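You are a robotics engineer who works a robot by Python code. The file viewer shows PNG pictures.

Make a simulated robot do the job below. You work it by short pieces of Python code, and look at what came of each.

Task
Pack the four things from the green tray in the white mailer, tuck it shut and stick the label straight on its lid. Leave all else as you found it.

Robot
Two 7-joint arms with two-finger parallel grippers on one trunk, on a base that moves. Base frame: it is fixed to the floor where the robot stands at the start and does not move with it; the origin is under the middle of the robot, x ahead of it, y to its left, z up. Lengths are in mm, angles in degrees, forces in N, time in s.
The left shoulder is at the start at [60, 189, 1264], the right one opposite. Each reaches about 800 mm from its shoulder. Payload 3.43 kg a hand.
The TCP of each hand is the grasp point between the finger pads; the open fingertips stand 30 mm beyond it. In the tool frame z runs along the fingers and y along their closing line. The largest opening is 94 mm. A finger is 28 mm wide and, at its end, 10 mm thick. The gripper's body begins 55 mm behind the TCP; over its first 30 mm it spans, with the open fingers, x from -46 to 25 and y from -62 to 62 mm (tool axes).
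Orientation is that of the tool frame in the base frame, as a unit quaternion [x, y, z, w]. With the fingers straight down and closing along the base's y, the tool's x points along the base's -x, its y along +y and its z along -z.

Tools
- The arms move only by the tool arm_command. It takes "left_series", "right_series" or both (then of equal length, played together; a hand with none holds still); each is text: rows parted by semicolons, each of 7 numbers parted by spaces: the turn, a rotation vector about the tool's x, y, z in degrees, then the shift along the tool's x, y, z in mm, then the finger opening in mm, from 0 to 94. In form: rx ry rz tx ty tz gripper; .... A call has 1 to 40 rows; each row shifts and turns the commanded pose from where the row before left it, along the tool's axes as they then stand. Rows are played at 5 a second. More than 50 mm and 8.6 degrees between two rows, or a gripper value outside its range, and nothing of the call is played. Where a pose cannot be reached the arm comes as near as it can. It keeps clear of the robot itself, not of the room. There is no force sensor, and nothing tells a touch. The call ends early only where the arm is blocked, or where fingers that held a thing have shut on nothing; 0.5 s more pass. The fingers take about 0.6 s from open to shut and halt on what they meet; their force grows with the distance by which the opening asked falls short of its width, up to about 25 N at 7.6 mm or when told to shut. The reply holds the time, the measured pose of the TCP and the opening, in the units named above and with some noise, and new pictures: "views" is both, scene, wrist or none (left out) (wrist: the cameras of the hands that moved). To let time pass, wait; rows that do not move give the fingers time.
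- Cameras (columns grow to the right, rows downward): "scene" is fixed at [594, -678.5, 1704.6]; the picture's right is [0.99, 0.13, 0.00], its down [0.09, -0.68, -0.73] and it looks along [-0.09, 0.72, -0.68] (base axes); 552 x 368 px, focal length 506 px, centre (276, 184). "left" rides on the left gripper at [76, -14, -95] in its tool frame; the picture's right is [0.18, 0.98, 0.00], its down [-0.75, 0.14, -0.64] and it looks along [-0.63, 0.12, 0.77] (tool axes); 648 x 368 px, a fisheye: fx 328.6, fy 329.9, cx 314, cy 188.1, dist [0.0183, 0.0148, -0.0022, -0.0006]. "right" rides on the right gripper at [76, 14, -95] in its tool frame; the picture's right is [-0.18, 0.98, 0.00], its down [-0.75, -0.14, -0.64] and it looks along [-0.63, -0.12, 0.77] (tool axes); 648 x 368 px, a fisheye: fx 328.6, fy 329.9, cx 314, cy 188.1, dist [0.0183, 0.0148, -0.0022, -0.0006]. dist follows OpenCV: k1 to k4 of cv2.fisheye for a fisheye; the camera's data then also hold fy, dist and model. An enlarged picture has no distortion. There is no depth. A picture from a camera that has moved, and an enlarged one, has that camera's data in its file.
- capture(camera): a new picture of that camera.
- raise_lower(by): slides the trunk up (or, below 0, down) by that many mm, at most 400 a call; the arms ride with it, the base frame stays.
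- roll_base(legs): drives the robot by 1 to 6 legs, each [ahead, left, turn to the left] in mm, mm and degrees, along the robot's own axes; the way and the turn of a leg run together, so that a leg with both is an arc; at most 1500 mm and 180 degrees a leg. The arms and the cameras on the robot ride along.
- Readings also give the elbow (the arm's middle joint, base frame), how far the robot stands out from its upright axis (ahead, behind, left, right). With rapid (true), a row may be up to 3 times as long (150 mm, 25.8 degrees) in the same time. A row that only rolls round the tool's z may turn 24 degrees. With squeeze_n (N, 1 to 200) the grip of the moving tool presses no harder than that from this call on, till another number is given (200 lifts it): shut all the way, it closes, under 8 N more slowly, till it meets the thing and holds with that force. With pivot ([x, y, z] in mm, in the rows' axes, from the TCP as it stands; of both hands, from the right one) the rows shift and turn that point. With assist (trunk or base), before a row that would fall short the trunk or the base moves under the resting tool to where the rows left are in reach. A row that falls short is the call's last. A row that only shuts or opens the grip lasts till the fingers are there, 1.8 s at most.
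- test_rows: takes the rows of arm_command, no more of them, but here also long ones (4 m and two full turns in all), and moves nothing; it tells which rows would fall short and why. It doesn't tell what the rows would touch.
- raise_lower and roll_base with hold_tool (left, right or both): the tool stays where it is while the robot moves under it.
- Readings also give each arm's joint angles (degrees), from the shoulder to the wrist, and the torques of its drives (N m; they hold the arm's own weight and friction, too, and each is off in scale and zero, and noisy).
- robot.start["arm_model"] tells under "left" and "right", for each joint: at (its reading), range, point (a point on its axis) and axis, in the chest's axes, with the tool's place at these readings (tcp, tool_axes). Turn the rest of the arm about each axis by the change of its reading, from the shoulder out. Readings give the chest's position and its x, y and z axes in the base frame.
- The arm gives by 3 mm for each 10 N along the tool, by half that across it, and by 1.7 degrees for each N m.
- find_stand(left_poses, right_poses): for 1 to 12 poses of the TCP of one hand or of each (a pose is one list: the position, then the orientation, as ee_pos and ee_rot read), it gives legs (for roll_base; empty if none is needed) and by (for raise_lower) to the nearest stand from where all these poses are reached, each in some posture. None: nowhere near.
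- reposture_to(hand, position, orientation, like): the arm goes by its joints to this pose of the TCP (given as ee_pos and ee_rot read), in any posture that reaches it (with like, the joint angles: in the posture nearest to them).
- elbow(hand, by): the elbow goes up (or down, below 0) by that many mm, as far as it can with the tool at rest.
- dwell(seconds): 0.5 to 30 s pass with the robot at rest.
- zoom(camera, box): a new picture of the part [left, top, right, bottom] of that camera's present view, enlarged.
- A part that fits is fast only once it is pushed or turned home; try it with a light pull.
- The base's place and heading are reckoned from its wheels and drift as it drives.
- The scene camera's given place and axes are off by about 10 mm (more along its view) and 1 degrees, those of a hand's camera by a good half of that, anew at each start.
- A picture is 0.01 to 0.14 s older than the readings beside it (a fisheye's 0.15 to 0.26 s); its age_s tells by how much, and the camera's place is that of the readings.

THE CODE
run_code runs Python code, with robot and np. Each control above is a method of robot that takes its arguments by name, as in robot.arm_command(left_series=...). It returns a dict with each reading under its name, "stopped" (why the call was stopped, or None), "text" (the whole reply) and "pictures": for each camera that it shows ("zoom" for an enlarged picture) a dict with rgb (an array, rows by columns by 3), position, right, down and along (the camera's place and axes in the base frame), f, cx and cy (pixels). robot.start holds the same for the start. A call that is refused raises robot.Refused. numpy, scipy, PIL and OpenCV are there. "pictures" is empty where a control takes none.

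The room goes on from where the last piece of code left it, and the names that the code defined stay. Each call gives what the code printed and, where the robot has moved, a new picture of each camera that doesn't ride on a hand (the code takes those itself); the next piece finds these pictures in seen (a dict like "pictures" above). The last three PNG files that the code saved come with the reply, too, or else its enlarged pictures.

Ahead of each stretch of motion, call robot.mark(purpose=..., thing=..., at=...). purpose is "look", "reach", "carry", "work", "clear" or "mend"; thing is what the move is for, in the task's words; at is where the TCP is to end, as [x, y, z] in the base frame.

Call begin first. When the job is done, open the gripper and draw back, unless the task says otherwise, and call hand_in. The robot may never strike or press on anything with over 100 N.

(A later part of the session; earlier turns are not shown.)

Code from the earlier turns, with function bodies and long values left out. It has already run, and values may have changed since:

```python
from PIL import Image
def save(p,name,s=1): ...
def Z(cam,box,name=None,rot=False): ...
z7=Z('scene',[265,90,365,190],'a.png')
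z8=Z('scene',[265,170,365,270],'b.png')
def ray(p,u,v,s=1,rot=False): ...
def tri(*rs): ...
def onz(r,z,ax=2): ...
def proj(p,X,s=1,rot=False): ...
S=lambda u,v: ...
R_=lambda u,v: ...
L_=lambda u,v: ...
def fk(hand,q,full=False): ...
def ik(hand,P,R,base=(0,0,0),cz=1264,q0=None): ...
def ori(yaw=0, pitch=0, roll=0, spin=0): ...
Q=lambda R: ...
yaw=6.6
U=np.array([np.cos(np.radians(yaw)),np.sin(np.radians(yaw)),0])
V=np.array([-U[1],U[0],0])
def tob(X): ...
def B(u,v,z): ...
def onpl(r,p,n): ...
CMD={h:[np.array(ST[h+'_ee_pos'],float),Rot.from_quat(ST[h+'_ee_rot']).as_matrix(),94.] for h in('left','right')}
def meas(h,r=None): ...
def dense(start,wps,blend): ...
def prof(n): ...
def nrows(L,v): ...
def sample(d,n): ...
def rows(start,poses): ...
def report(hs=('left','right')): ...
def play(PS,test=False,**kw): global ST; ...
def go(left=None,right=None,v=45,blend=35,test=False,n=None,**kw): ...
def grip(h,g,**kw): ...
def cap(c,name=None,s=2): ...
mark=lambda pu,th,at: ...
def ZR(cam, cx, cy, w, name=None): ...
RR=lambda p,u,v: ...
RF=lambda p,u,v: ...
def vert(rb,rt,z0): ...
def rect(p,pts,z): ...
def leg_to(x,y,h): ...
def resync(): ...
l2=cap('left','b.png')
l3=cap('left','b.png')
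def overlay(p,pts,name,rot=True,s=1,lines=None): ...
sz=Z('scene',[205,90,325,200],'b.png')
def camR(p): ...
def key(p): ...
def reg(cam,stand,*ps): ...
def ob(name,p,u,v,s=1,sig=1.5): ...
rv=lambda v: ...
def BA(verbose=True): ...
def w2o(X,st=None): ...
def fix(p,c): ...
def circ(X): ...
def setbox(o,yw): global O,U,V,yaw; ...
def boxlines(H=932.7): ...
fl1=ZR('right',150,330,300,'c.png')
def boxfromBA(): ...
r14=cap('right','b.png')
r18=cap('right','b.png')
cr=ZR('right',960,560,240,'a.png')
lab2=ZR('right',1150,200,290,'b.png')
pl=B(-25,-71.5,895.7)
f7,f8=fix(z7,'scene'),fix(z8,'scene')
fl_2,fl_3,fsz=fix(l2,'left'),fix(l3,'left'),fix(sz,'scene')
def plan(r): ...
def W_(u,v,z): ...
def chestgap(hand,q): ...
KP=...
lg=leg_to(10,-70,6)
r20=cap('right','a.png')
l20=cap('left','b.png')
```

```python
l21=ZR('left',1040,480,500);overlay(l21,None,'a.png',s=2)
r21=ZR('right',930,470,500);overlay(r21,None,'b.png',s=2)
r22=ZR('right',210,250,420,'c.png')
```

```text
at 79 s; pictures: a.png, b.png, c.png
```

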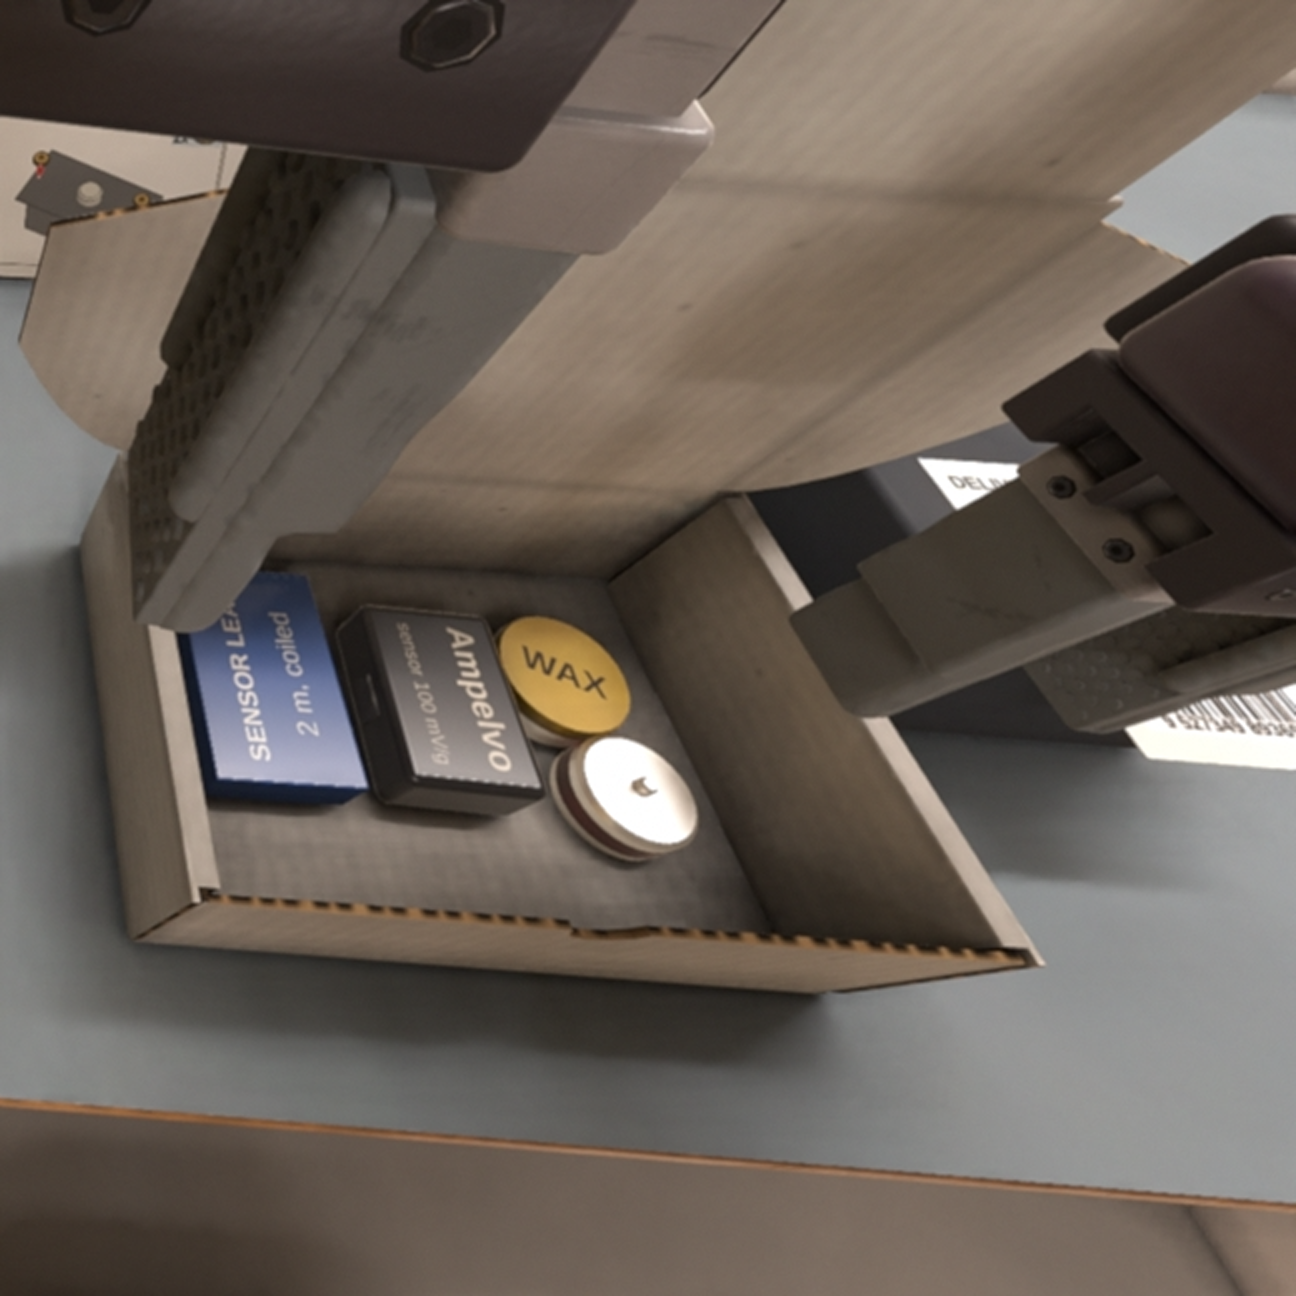

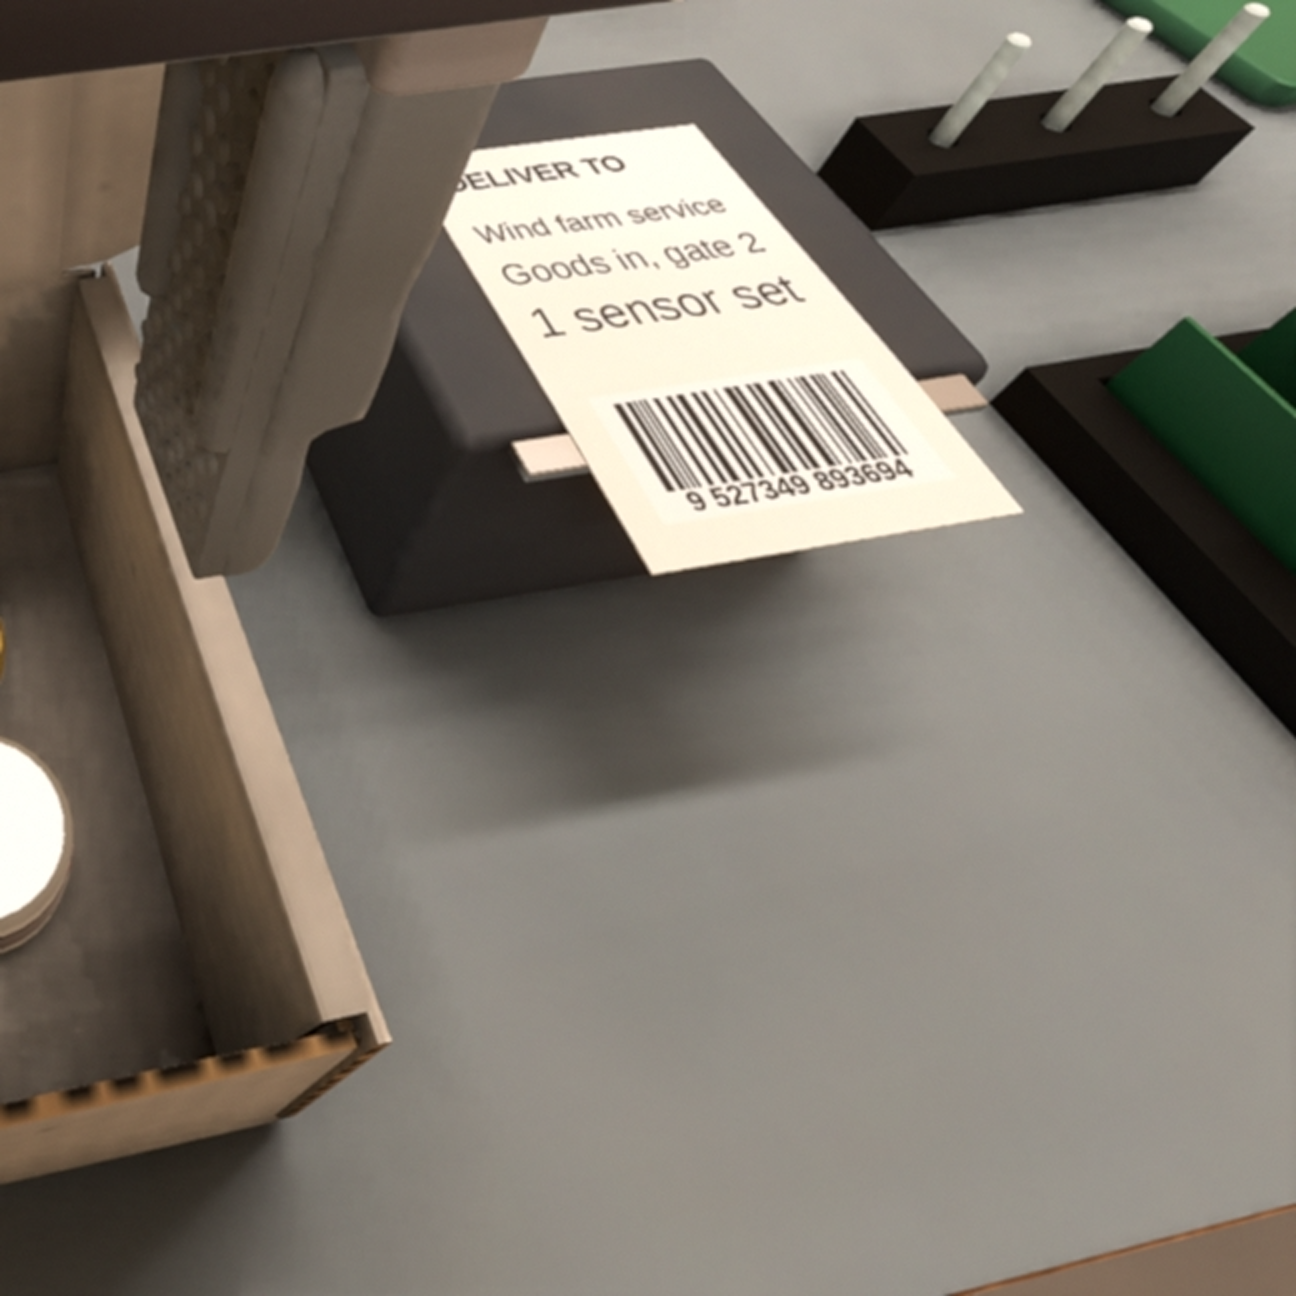

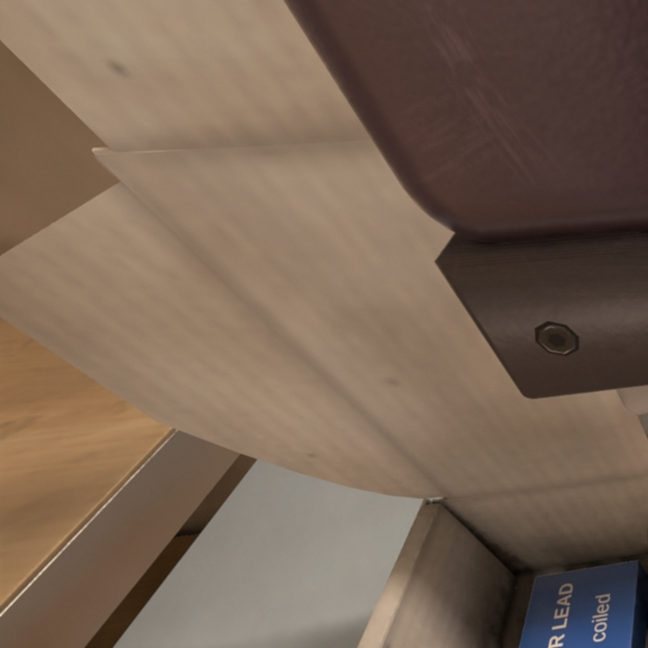

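```python
STAND=2
reg('right',2,r20);reg('left',2,l20)
for a in [('FLT',l21,192,903,2),('FLB',l21,131,941,2),('FRT',l21,1045,965,2),('FRB',l21,838,993,2,4),('BRT',l21,746,493,2),('iBRB',l21,609,580,2),('BLT',l21,119,453,2),('L1',l21,917,457,2),('L4',l21,1145,760,2),('notchL',l21,571,922,2),('sp3',l21,503,510,2),
 ('FRT',r21,392,1042,2),('BRT',r21,110,265,2,2),('L2',r21,696,124,2),('L3',r21,1023,512,2),('L4',r21,652,575,2),('pin1',r21,1019,40,2),('pin3',r21,1256,10,2),('BLT',r22,424,500),('iBLB',r22,513,571)]: ob(*a)
BA(False);boxfromBA()
for p,c,pts,s in [(l21,'left',[(51,226),(19,342),(1122,203),(1102,221),(900,370)],2),(r22,'right',[(92,149),(121,181),(150,417),(280,335)],1),(l20,'left',[(1200,152),(1290,177)],2)]:
    f=fix(p,c);print([tob(onpl(ray(f,*a,s,True),B(75,0,0),U))[1:] for a in pts])
f=fix(l21,'left');print('front wall',[tob(onz(RF(f,*a),932)) for a in [(300,901),(300,909),(950,946),(950,954)]])
f=fix(z7,'scene');X,e=tri(RF(fix(l21,'left'),51,223),ray(f,544,200,2));print(tob(X),e)
X,e=tri(RF(fix(l21,'left'),1122,201),ray(fix(z8,'scene'),591,176,2));print(tob(X),e)
```

```text
{'scene': array([ 2.74,  6.26, -0.9 ,  0.5 , -0.29, -0.49]), 'left': array([-1.13, -1.27,  4.61,  0.06, -0.64,  0.  ]), 'right': array([-0.43, -0.47, -3.91,  0.02,  0.12,  0.27])} [[0.   0.   0.  ]
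 [1.84 1.87 0.17]
 [4.01 2.74 0.7 ]] sd [5.23 5.29 4.71 0.27 0.27 0.27 0.68 0.74 0.98 0.23 0.19 0.14 0.61 0.55 1.02 0.15 0.15 0.1  0.74 0.96 0.1  1.02 1.26 0.15]
[498.2  58.8   0. ] 5.713870566601044 {'FLT': array([-78.6, 120.2, 932.6]), 'FRT': array([ -77.5, -120.3,  932.5]), 'BLT': array([ 78.6, 119.9, 932.4]), 'BRT': array([  77.5, -119.8,  932.8]), 'iBLB': array([ 74.1, 111.9, 860.6]), 'iBRB': array([  73.8, -111.9,  860.7]), 'notchL': array([-75.8,  10.8, 931.8]), 'L1': array([  99.3, -198. ,  931.7]), 'L2': array([  98.9, -274.9,  931.4]), 'L3': array([ -15.8, -273.9,  930.9]), 'L4': array([ -15.2, -197.2,  931.3])}
[array([ 171.6, 1054.4]), array([ 171.8, 1000.2]), array([-105.5, 1083.4]), array([-106.8, 1077. ]), array([-109.5, 1011.9])]
[array([ 104.8, 1084.6]), array([ 105.7, 1077.2]), array([ 170.3, 1002. ]), array([ 105.9, 1029. ])]
[array([  19.4, 1148.1]), array([ -42.1, 1148.3])]
front wall [array([-75.8,  88.1, 932. ]), array([-77.9,  88.6, 932. ]), array([-74.5, -96.8, 932. ]), array([-76.5, -95.4, 932. ])]
[  76.5  171.2 1053.7] [0.4 0.4]
[  76.9 -106.7 1083.3] [0.7 0.7]
at 79 s; pictures: none, as the robot has not moved
```

```python
UH=76.4
def dust(sd,phi,back=0,pitch=15,g=None,r=40,z=1022):
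    a=np.radians(phi);tip=B(UH-r*np.sin(a),sd*(107.5+r*np.cos(a)),z);R=ori(yaw+sd*(phi-90),pitch)
    return (tip-(30+back)*R[:,2],R,g)
pl_=[dust(1,0,62,g=18)];pr_=[(B(-8,-150,1105),ori(yaw+42,8),30),dust(-1,0,62,g=18)]
fl_=[dust(1,0,g=7)]+[dust(1,a) for a in range(5,106,5)];fr_=[dust(-1,0,g=7)]+[dust(-1,a) for a in range(5,106,5)]
go(left=pl_+fl_,right=pr_+fr_,test=True,blend=3)
mark('reach','side flaps of the white mailer',pr_[-1][0])
go(left=pl_,right=pr_)
r23=cap('right','a.png');l23=cap('left','b.png');s23=Z('scene',[220,50,400,280],'c.png')
```

```text
every row is in reach
left pos [ 558.5  235.4 1110.3] err [ 1.4 -1.5 -0.6] rot err [0.1 0.2 0.1] open 17.6 q [12.3, 69.2, 0.9, 64.2, 18.9, 50.6, -114.8]
right pos [ 590.2 -103.2 1108.4] err [-1.   0.8 -2.5] rot err [-0.  -0.2 -0.1] open 17.3 q [-4.9, 55.9, 27.6, 49.6, 20.5, 47.1, -99.1]
t 83.3 stopped None chest [11.8, -70.4, 1396.4] base [7.4, -67.0, 6.0]
at 83 s; pictures: scene, a.png, b.png, c.png
```

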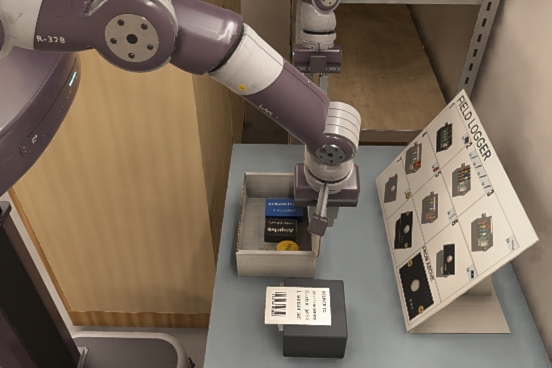

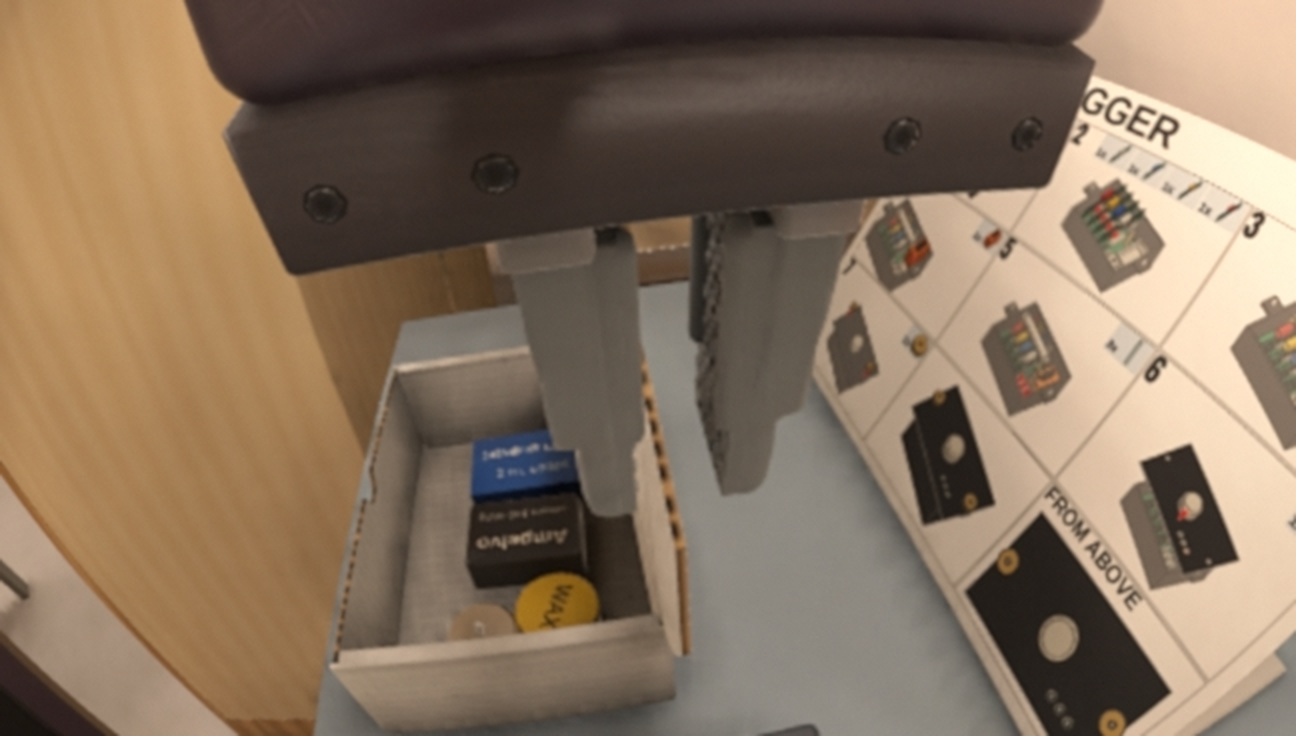

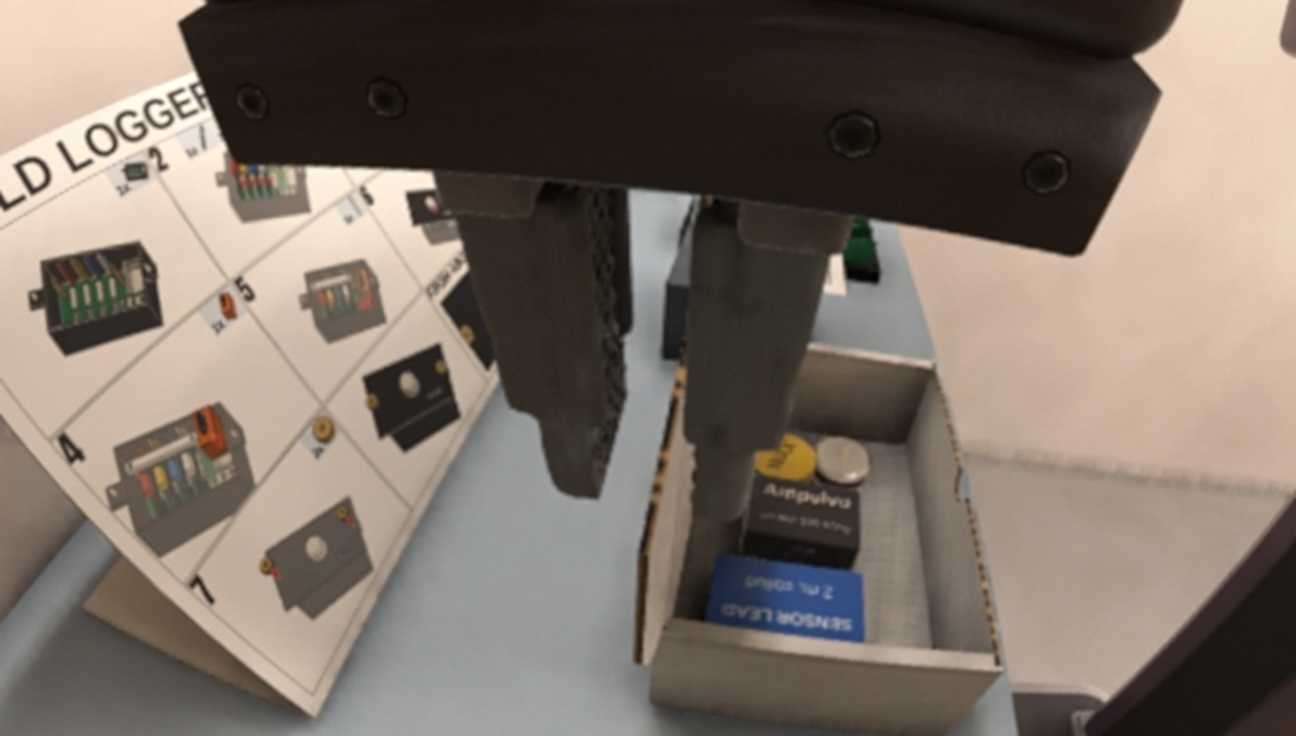

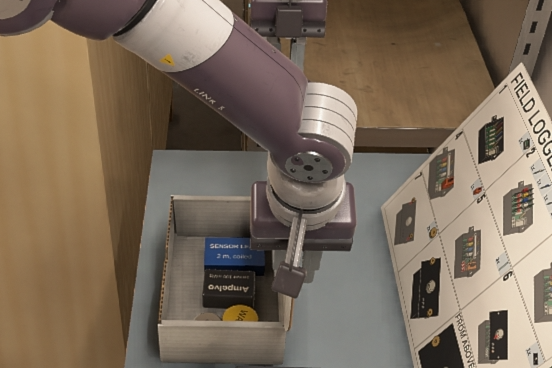

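```python
a=tob(onz(RF(fix(r23,'right'),681,546),1054));b=tob(onz(RF(fix(l23,'left'),645,548),1054));print(a,b)
assert abs(a[0]-UH)<3 and abs(b[0]-UH)<3
mark('reach','side flaps of the white mailer',dust(-1,0)[0])
go(left=[dust(1,0,25,g=13),dust(1,0,g=6.5)],right=[dust(-1,0,25,g=13),dust(-1,0,g=6.5)],v=22)
mark('work','side flaps of the white mailer',dust(-1,108)[0])
go(left=[dust(1,a) for a in range(3,61,3)],right=[dust(-1,a) for a in range(3,61,3)],blend=0,v=40)
r24=cap('right','a.png');l24=cap('left','b.png');s24=Z('scene',[200,80,380,280],'c.png')
```

```text
[  77.7 -172.  1054. ] [  77.5  169.5 1054. ]
left pos [ 559.1  218.9 1051.5] err [ 0.4 -2.   0.5] rot err [-0.1  0.1 -0. ] open 7.5 q [10.6, 76.9, 2.1, 58.7, 20.4, 46.9, -115.3]
right pos [ 588.8  -88.3 1048.5] err [-0.8 -0.3 -2.5] rot err [ 0.2 -0.2 -0. ] open 11.7 q [-6.6, 66.4, 26.1, 43.3, 21.9, 44.3, -99.2]
t 84.7 stopped None chest [11.5, -70.3, 1396.3] base [7.4, -67.0, 6.0]
left pos [ 520.4  191.4 1051. ] err [ 0.5 -1.7  0. ] rot err [0.1 0.2 0.1] open 7.1 q [6.1, 59.2, 14.5, 84.5, 42.7, 12.8, -77.3]
right pos [ 545.6  -69.4 1050.1] err [-0.5 -1.  -0.9] rot err [ 0.3 -0.1 -0.3] open 6.8 q [-14.4, 52.1, 32.3, 68.9, 19.3, 12.6, -33.6]
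t 87.5 stopped None chest [11.1, -69.7, 1396.0] base [7.4, -67.0, 6.0]
at 87 s; pictures: scene, a.png, b.png, c.png
```

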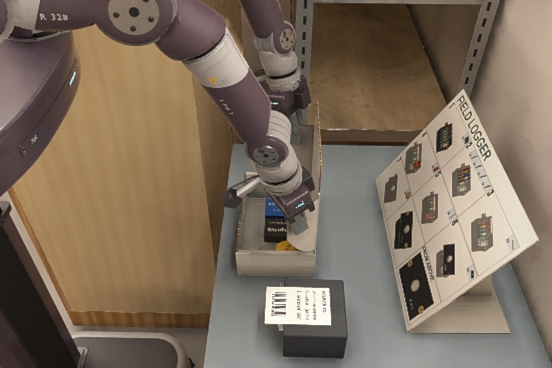

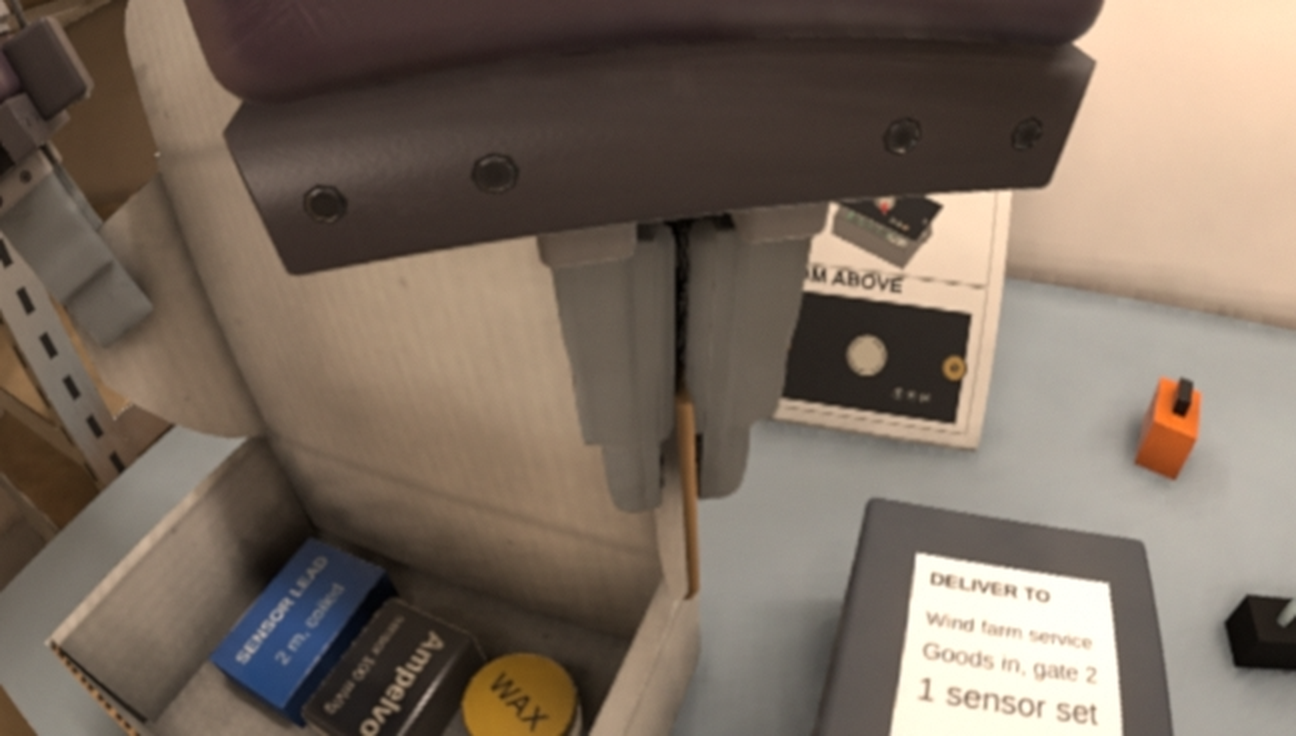

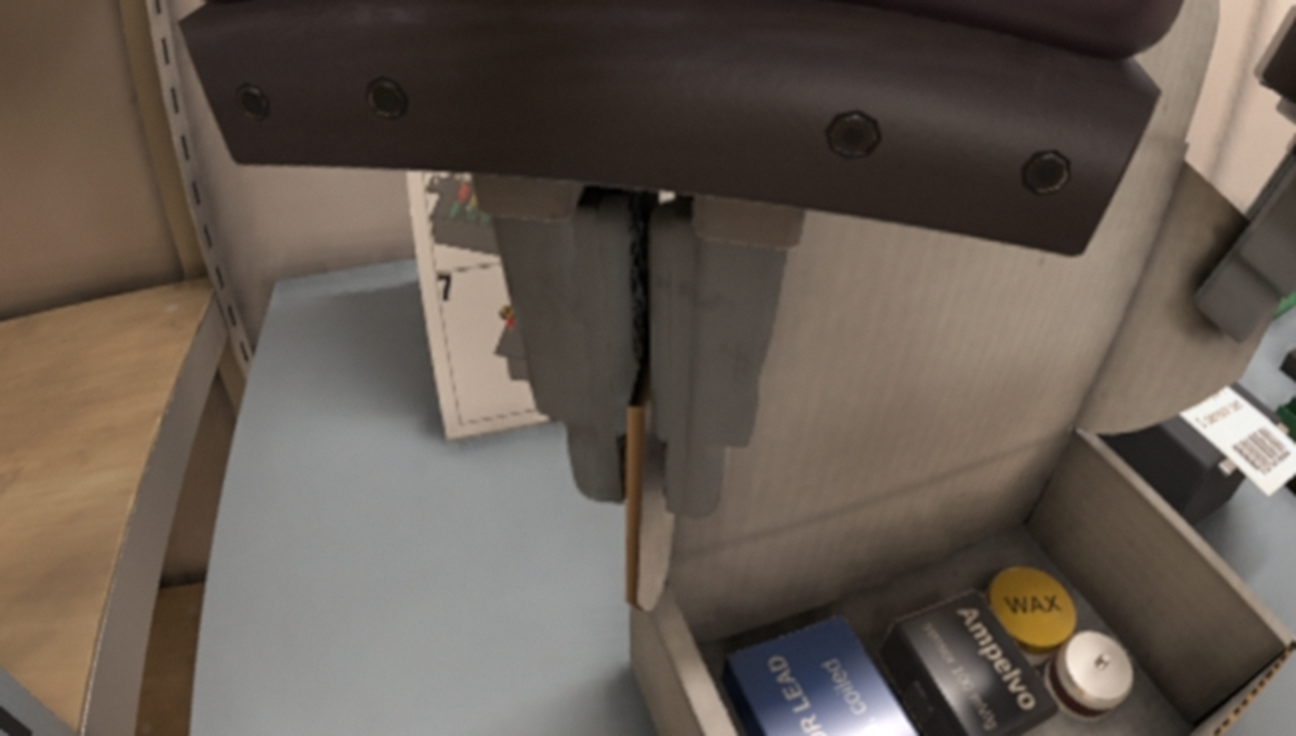

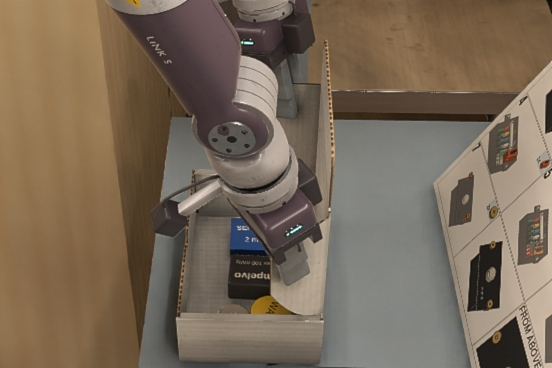

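```python
A_=np.arange(63,109,3)
go(left=[dust(1,a,pitch=15-(a-60)/12) for a in A_],right=[dust(-1,a,pitch=15-(a-60)/12) for a in A_],blend=0,v=40)
r25=cap('right');l25=cap('left');s25=Z('scene',[200,80,380,280],'c.png')
mark('clear','side flaps of the white mailer',CMD['right'][0])
play({h:[[CMD[h][0],CMD[h][1],g] for g in(25,48,70)] for h in CMD})
r26=cap('right');l26=cap('left')
def stack(ps,name,s=1.5):
    im=Image.fromarray(np.concatenate([p['rgb'][::-1,::-1] for p in ps]));im.resize((int(im.width*s),int(im.height*s)),Image.LANCZOS).save(name)
stack([r25,r26],'a.png',2);stack([l25,l26],'b.png',2)
```

```text
left pos [ 522.9  151.7 1050.4] err [ 1.3 -3.3 -1. ] rot err [-0.   0.1  0.2] open 7.1 q [-4.1, 67.0, -1.6, 93.0, -20.4, 12.2, 41.9]
right pos [ 539.9  -31.4 1051.2] err [-0.3 -0.6 -0.2] rot err [-0.2 -0.4 -0.3] open 6.8 q [-23.5, 58.0, 26.4, 62.8, -18.4, 25.3, 58.0]
t 89.6 stopped None chest [10.7, -69.8, 1396.0] base [7.4, -67.0, 6.0]
left pos [ 522.7  151.5 1049.9] err [ 1.1 -3.5 -1.5] rot err [-0.1  0.1  0.2] open 70.0 q [-4.1, 66.8, -1.4, 93.3, -20.9, 11.6, 42.3]
right pos [ 541.4  -30.3 1051.8] err [1.2 0.5 0.4] rot err [0.3 0.1 0.2] open 69.9 q [-23.2, 58.3, 25.9, 62.9, -16.6, 25.5, 55.6]
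t 90.9 stopped None chest [11.4, -69.7, 1396.0] base [7.4, -67.0, 6.0]
at 91 s; pictures: scene, c.png, a.png, b.png
```

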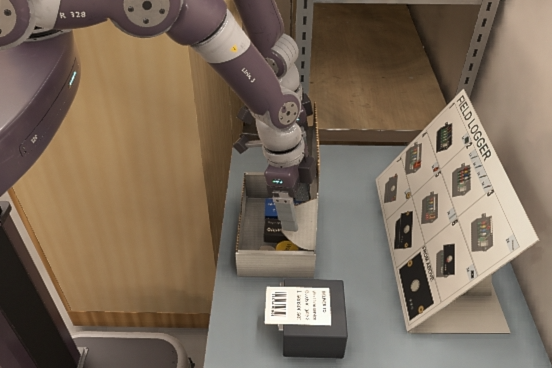

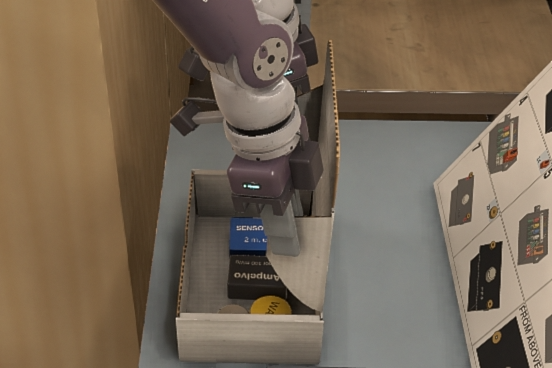

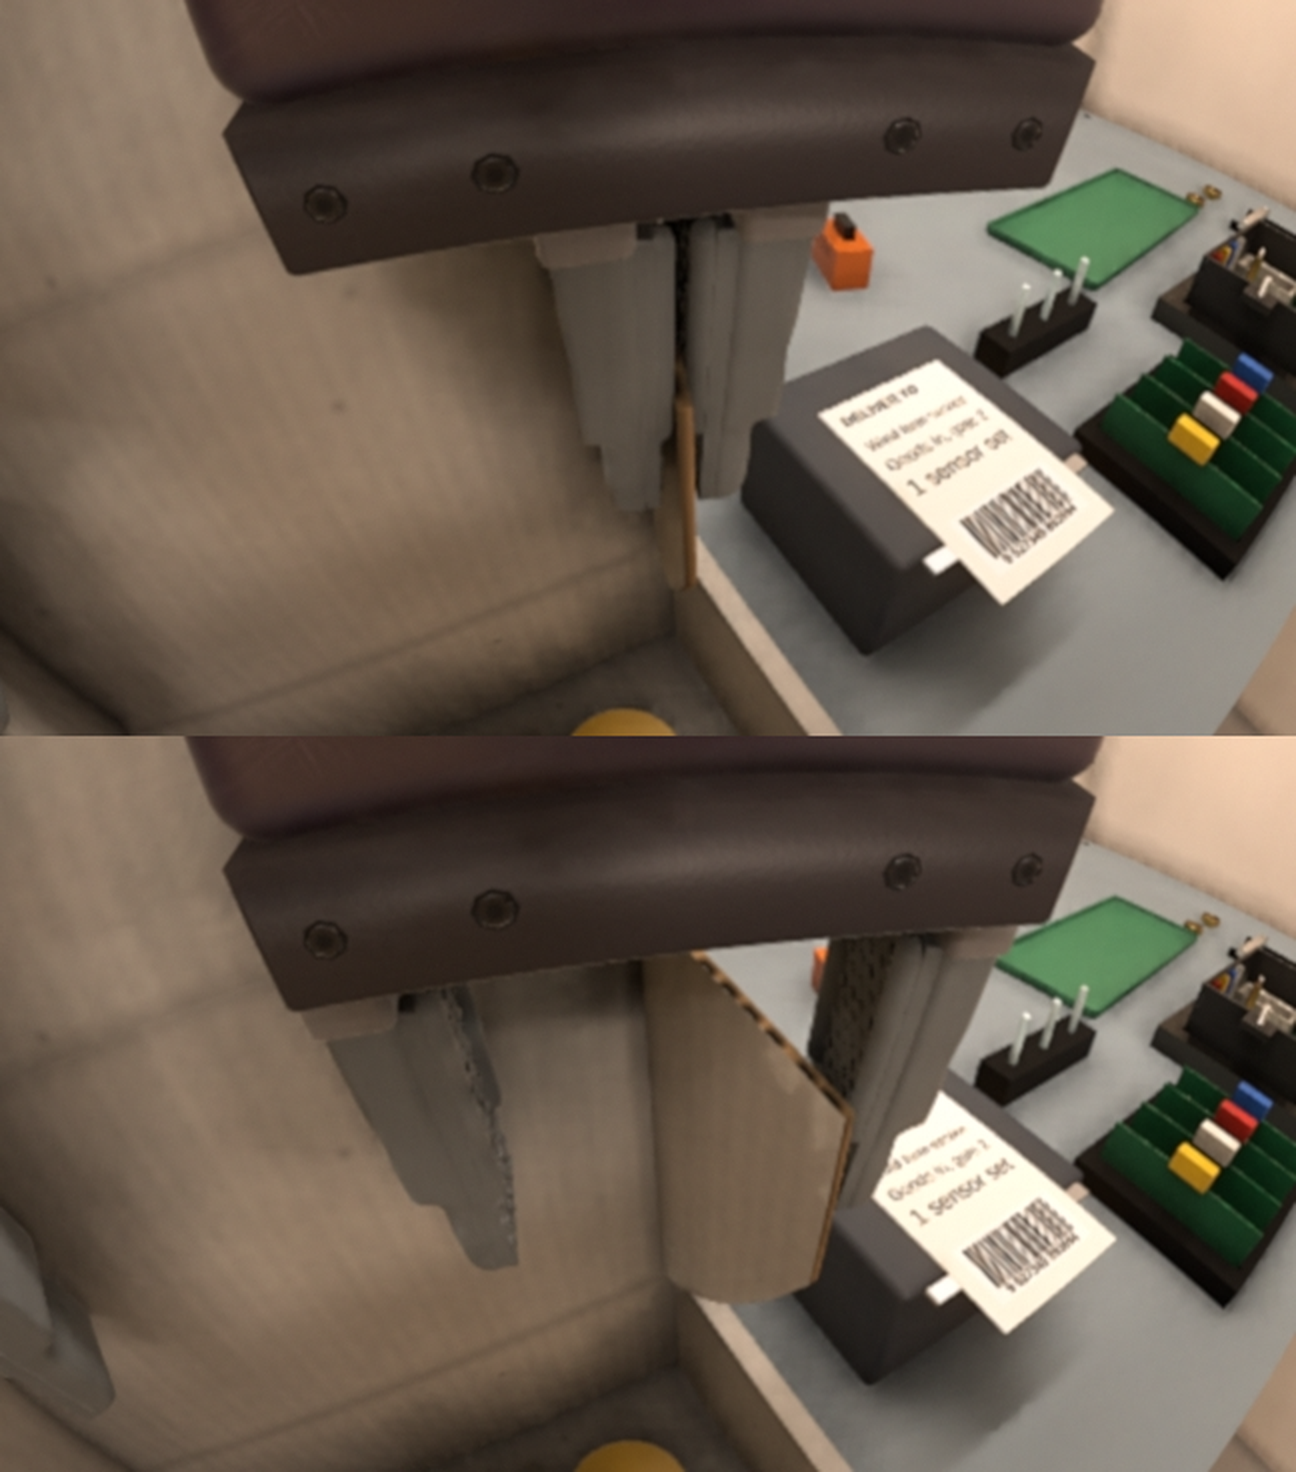

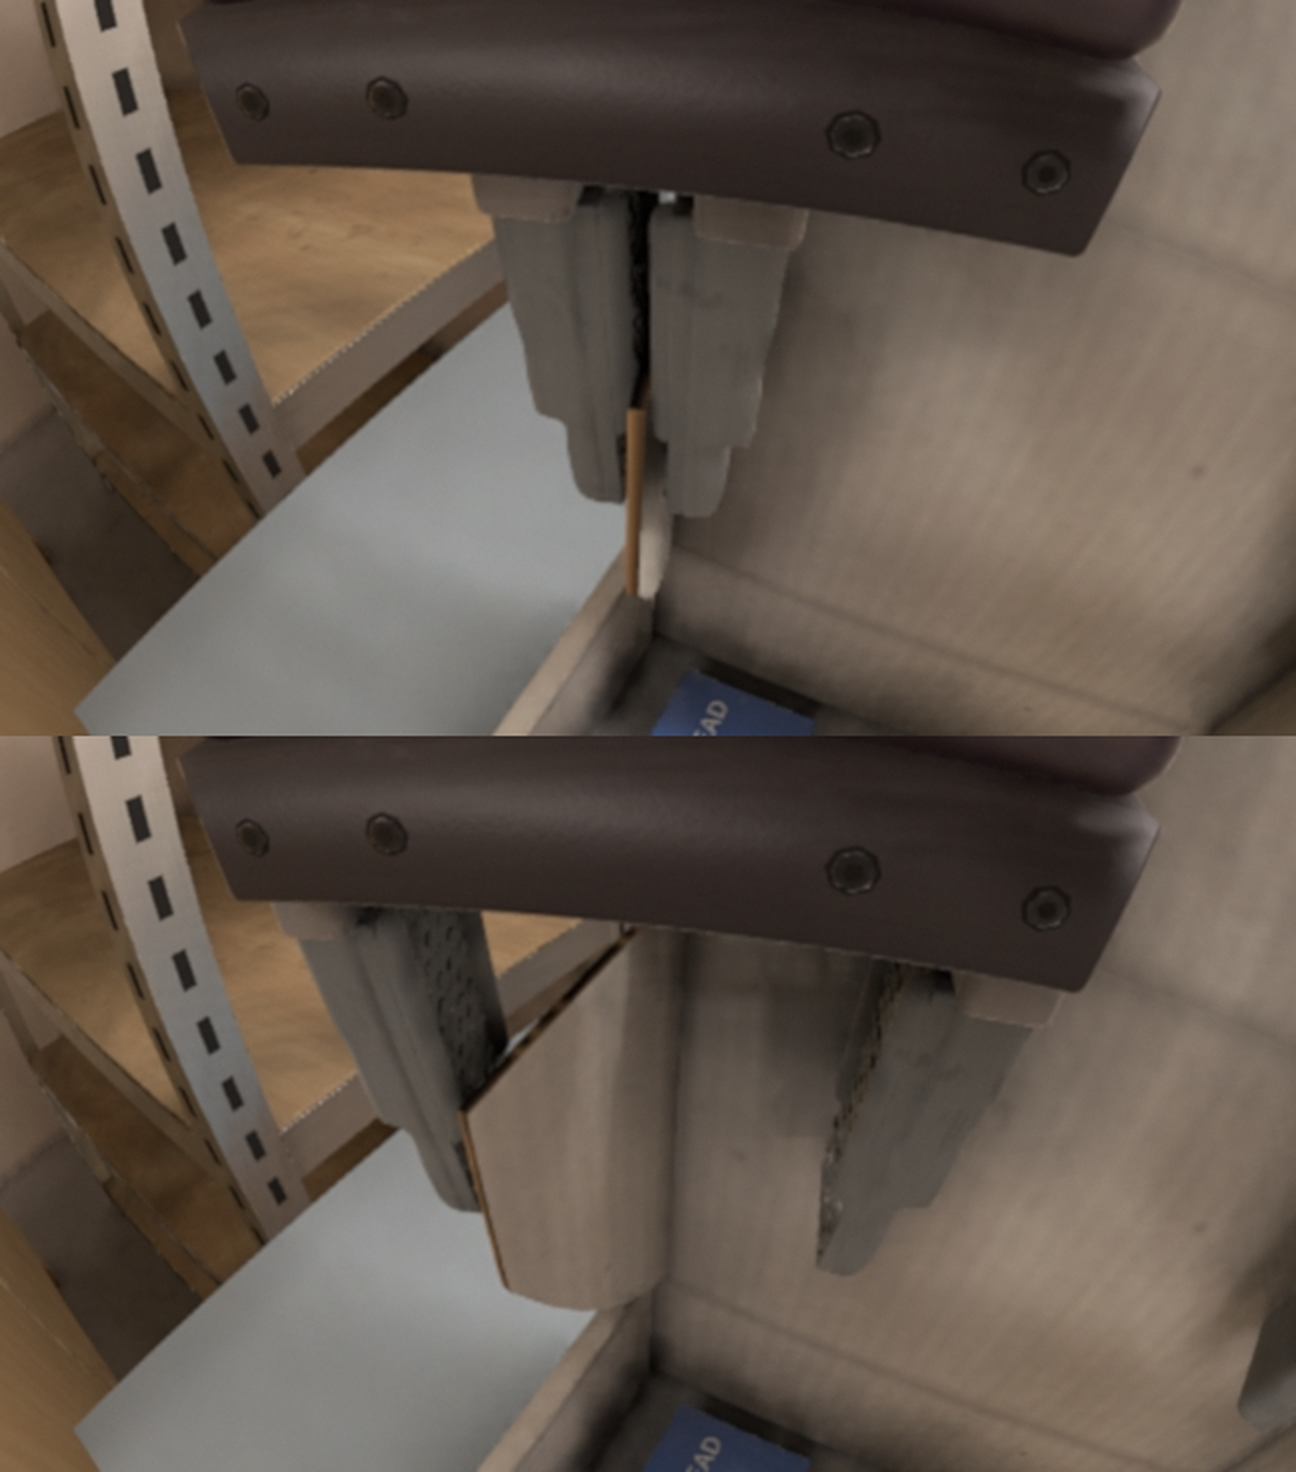

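```python
def totool(h,X): p,R=meas(h);return R.T@(X-p)
for h,p,a,b in [('right',r25,(684,399),(689,583)),('left',l25,(636,408),(631,595)),('right',r26,(851,1114-736),(820,1272-736)),('left',l26,(464,1111-736),(506,1286-736))]:
    f=fix(p,h);X=onz(RF(f,*a),1054);Y=onz(RF(f,*b),1000.5);t=tob(X);print(h,t,tob(Y),totool(h,X),np.degrees(np.arctan2(UH-t[0],abs(t[1])-107.5)))
za=ZR('right',820,400,240,'a.png');zb=ZR('left',490,400,240,'b.png');zc=Z('scene',[240,140,360,260],'c.png')
```

```text
right [  19.1  -88.7 1054. ] [  15.9  -86.9 1000.5] [14.9 -0.5 -5.1] 108.17164730140078
left [  17.7   86.6 1054. ] [  14.9   85.9 1000.5] [15.   2.  -7.1] 109.60349683850629
right [   9.3 -119.2 1054. ] [  11.3 -121.7 1000.5] [ 14.9 -32.5  -5.2] 80.10917943555299
left [  10.5  115.6 1054. ] [  11.5  116.  1000.5] [12.9 31.8 -6.7] 82.9637334389436
at 91 s; pictures: a.png, b.png, c.png
```

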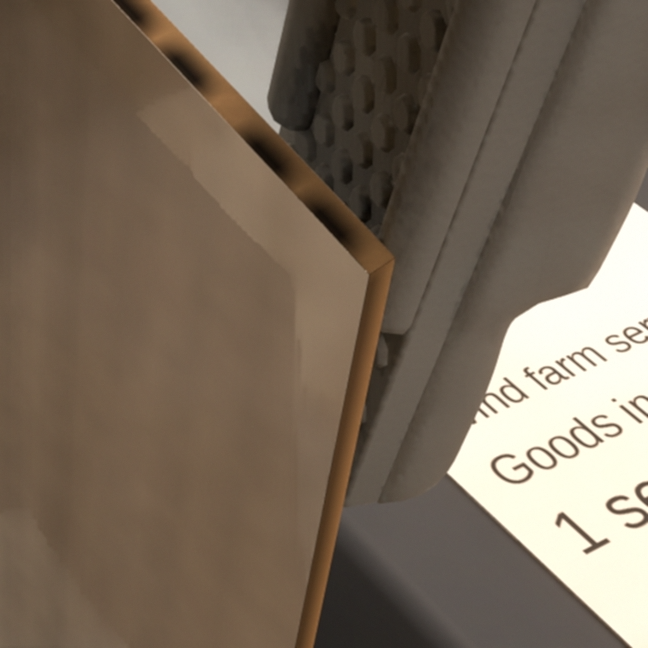

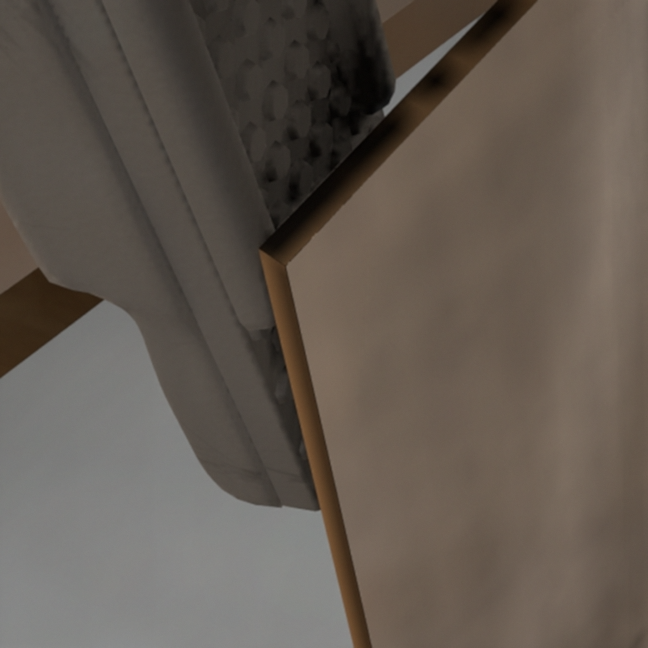

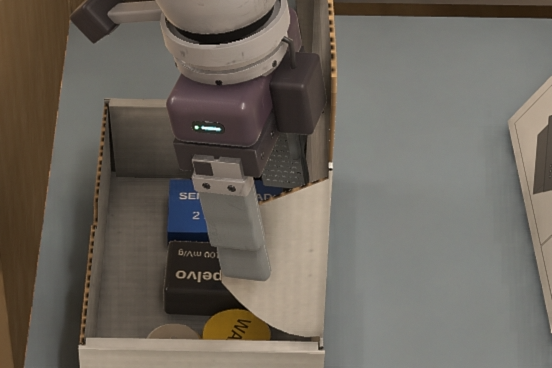

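```python
play({h:[[CMD[h][0]+sd*V*k,CMD[h][1],g] for g,k in((82,3),(94,6))] for h,sd in(('left',1),('right',-1))})
r27=cap('right');l27=cap('left');stack([r27,l27],'a.png',2)
za=ZR('right',860,380,260,'b.png');zb=ZR('left',440,380,260,'c.png')
```

```text
left pos [ 520.1  158.9 1050.4] err [-0.9 -2.1 -1. ] rot err [-0.1  0.1  0.2] open 93.7 q [-3.2, 66.8, -1.4, 93.4, -20.1, 11.5, 40.7]
right pos [ 541.3  -37.  1051.2] err [ 0.5 -0.2 -0.2] rot err [0.3 0.1 0.2] open 93.9 q [-22.6, 57.8, 26.2, 63.4, -16.5, 25.0, 55.0]
t 91.8 stopped None chest [11.3, -69.6, 1396.0] base [7.4, -67.0, 6.0]
at 92 s; pictures: scene, a.png, b.png, c.png
```

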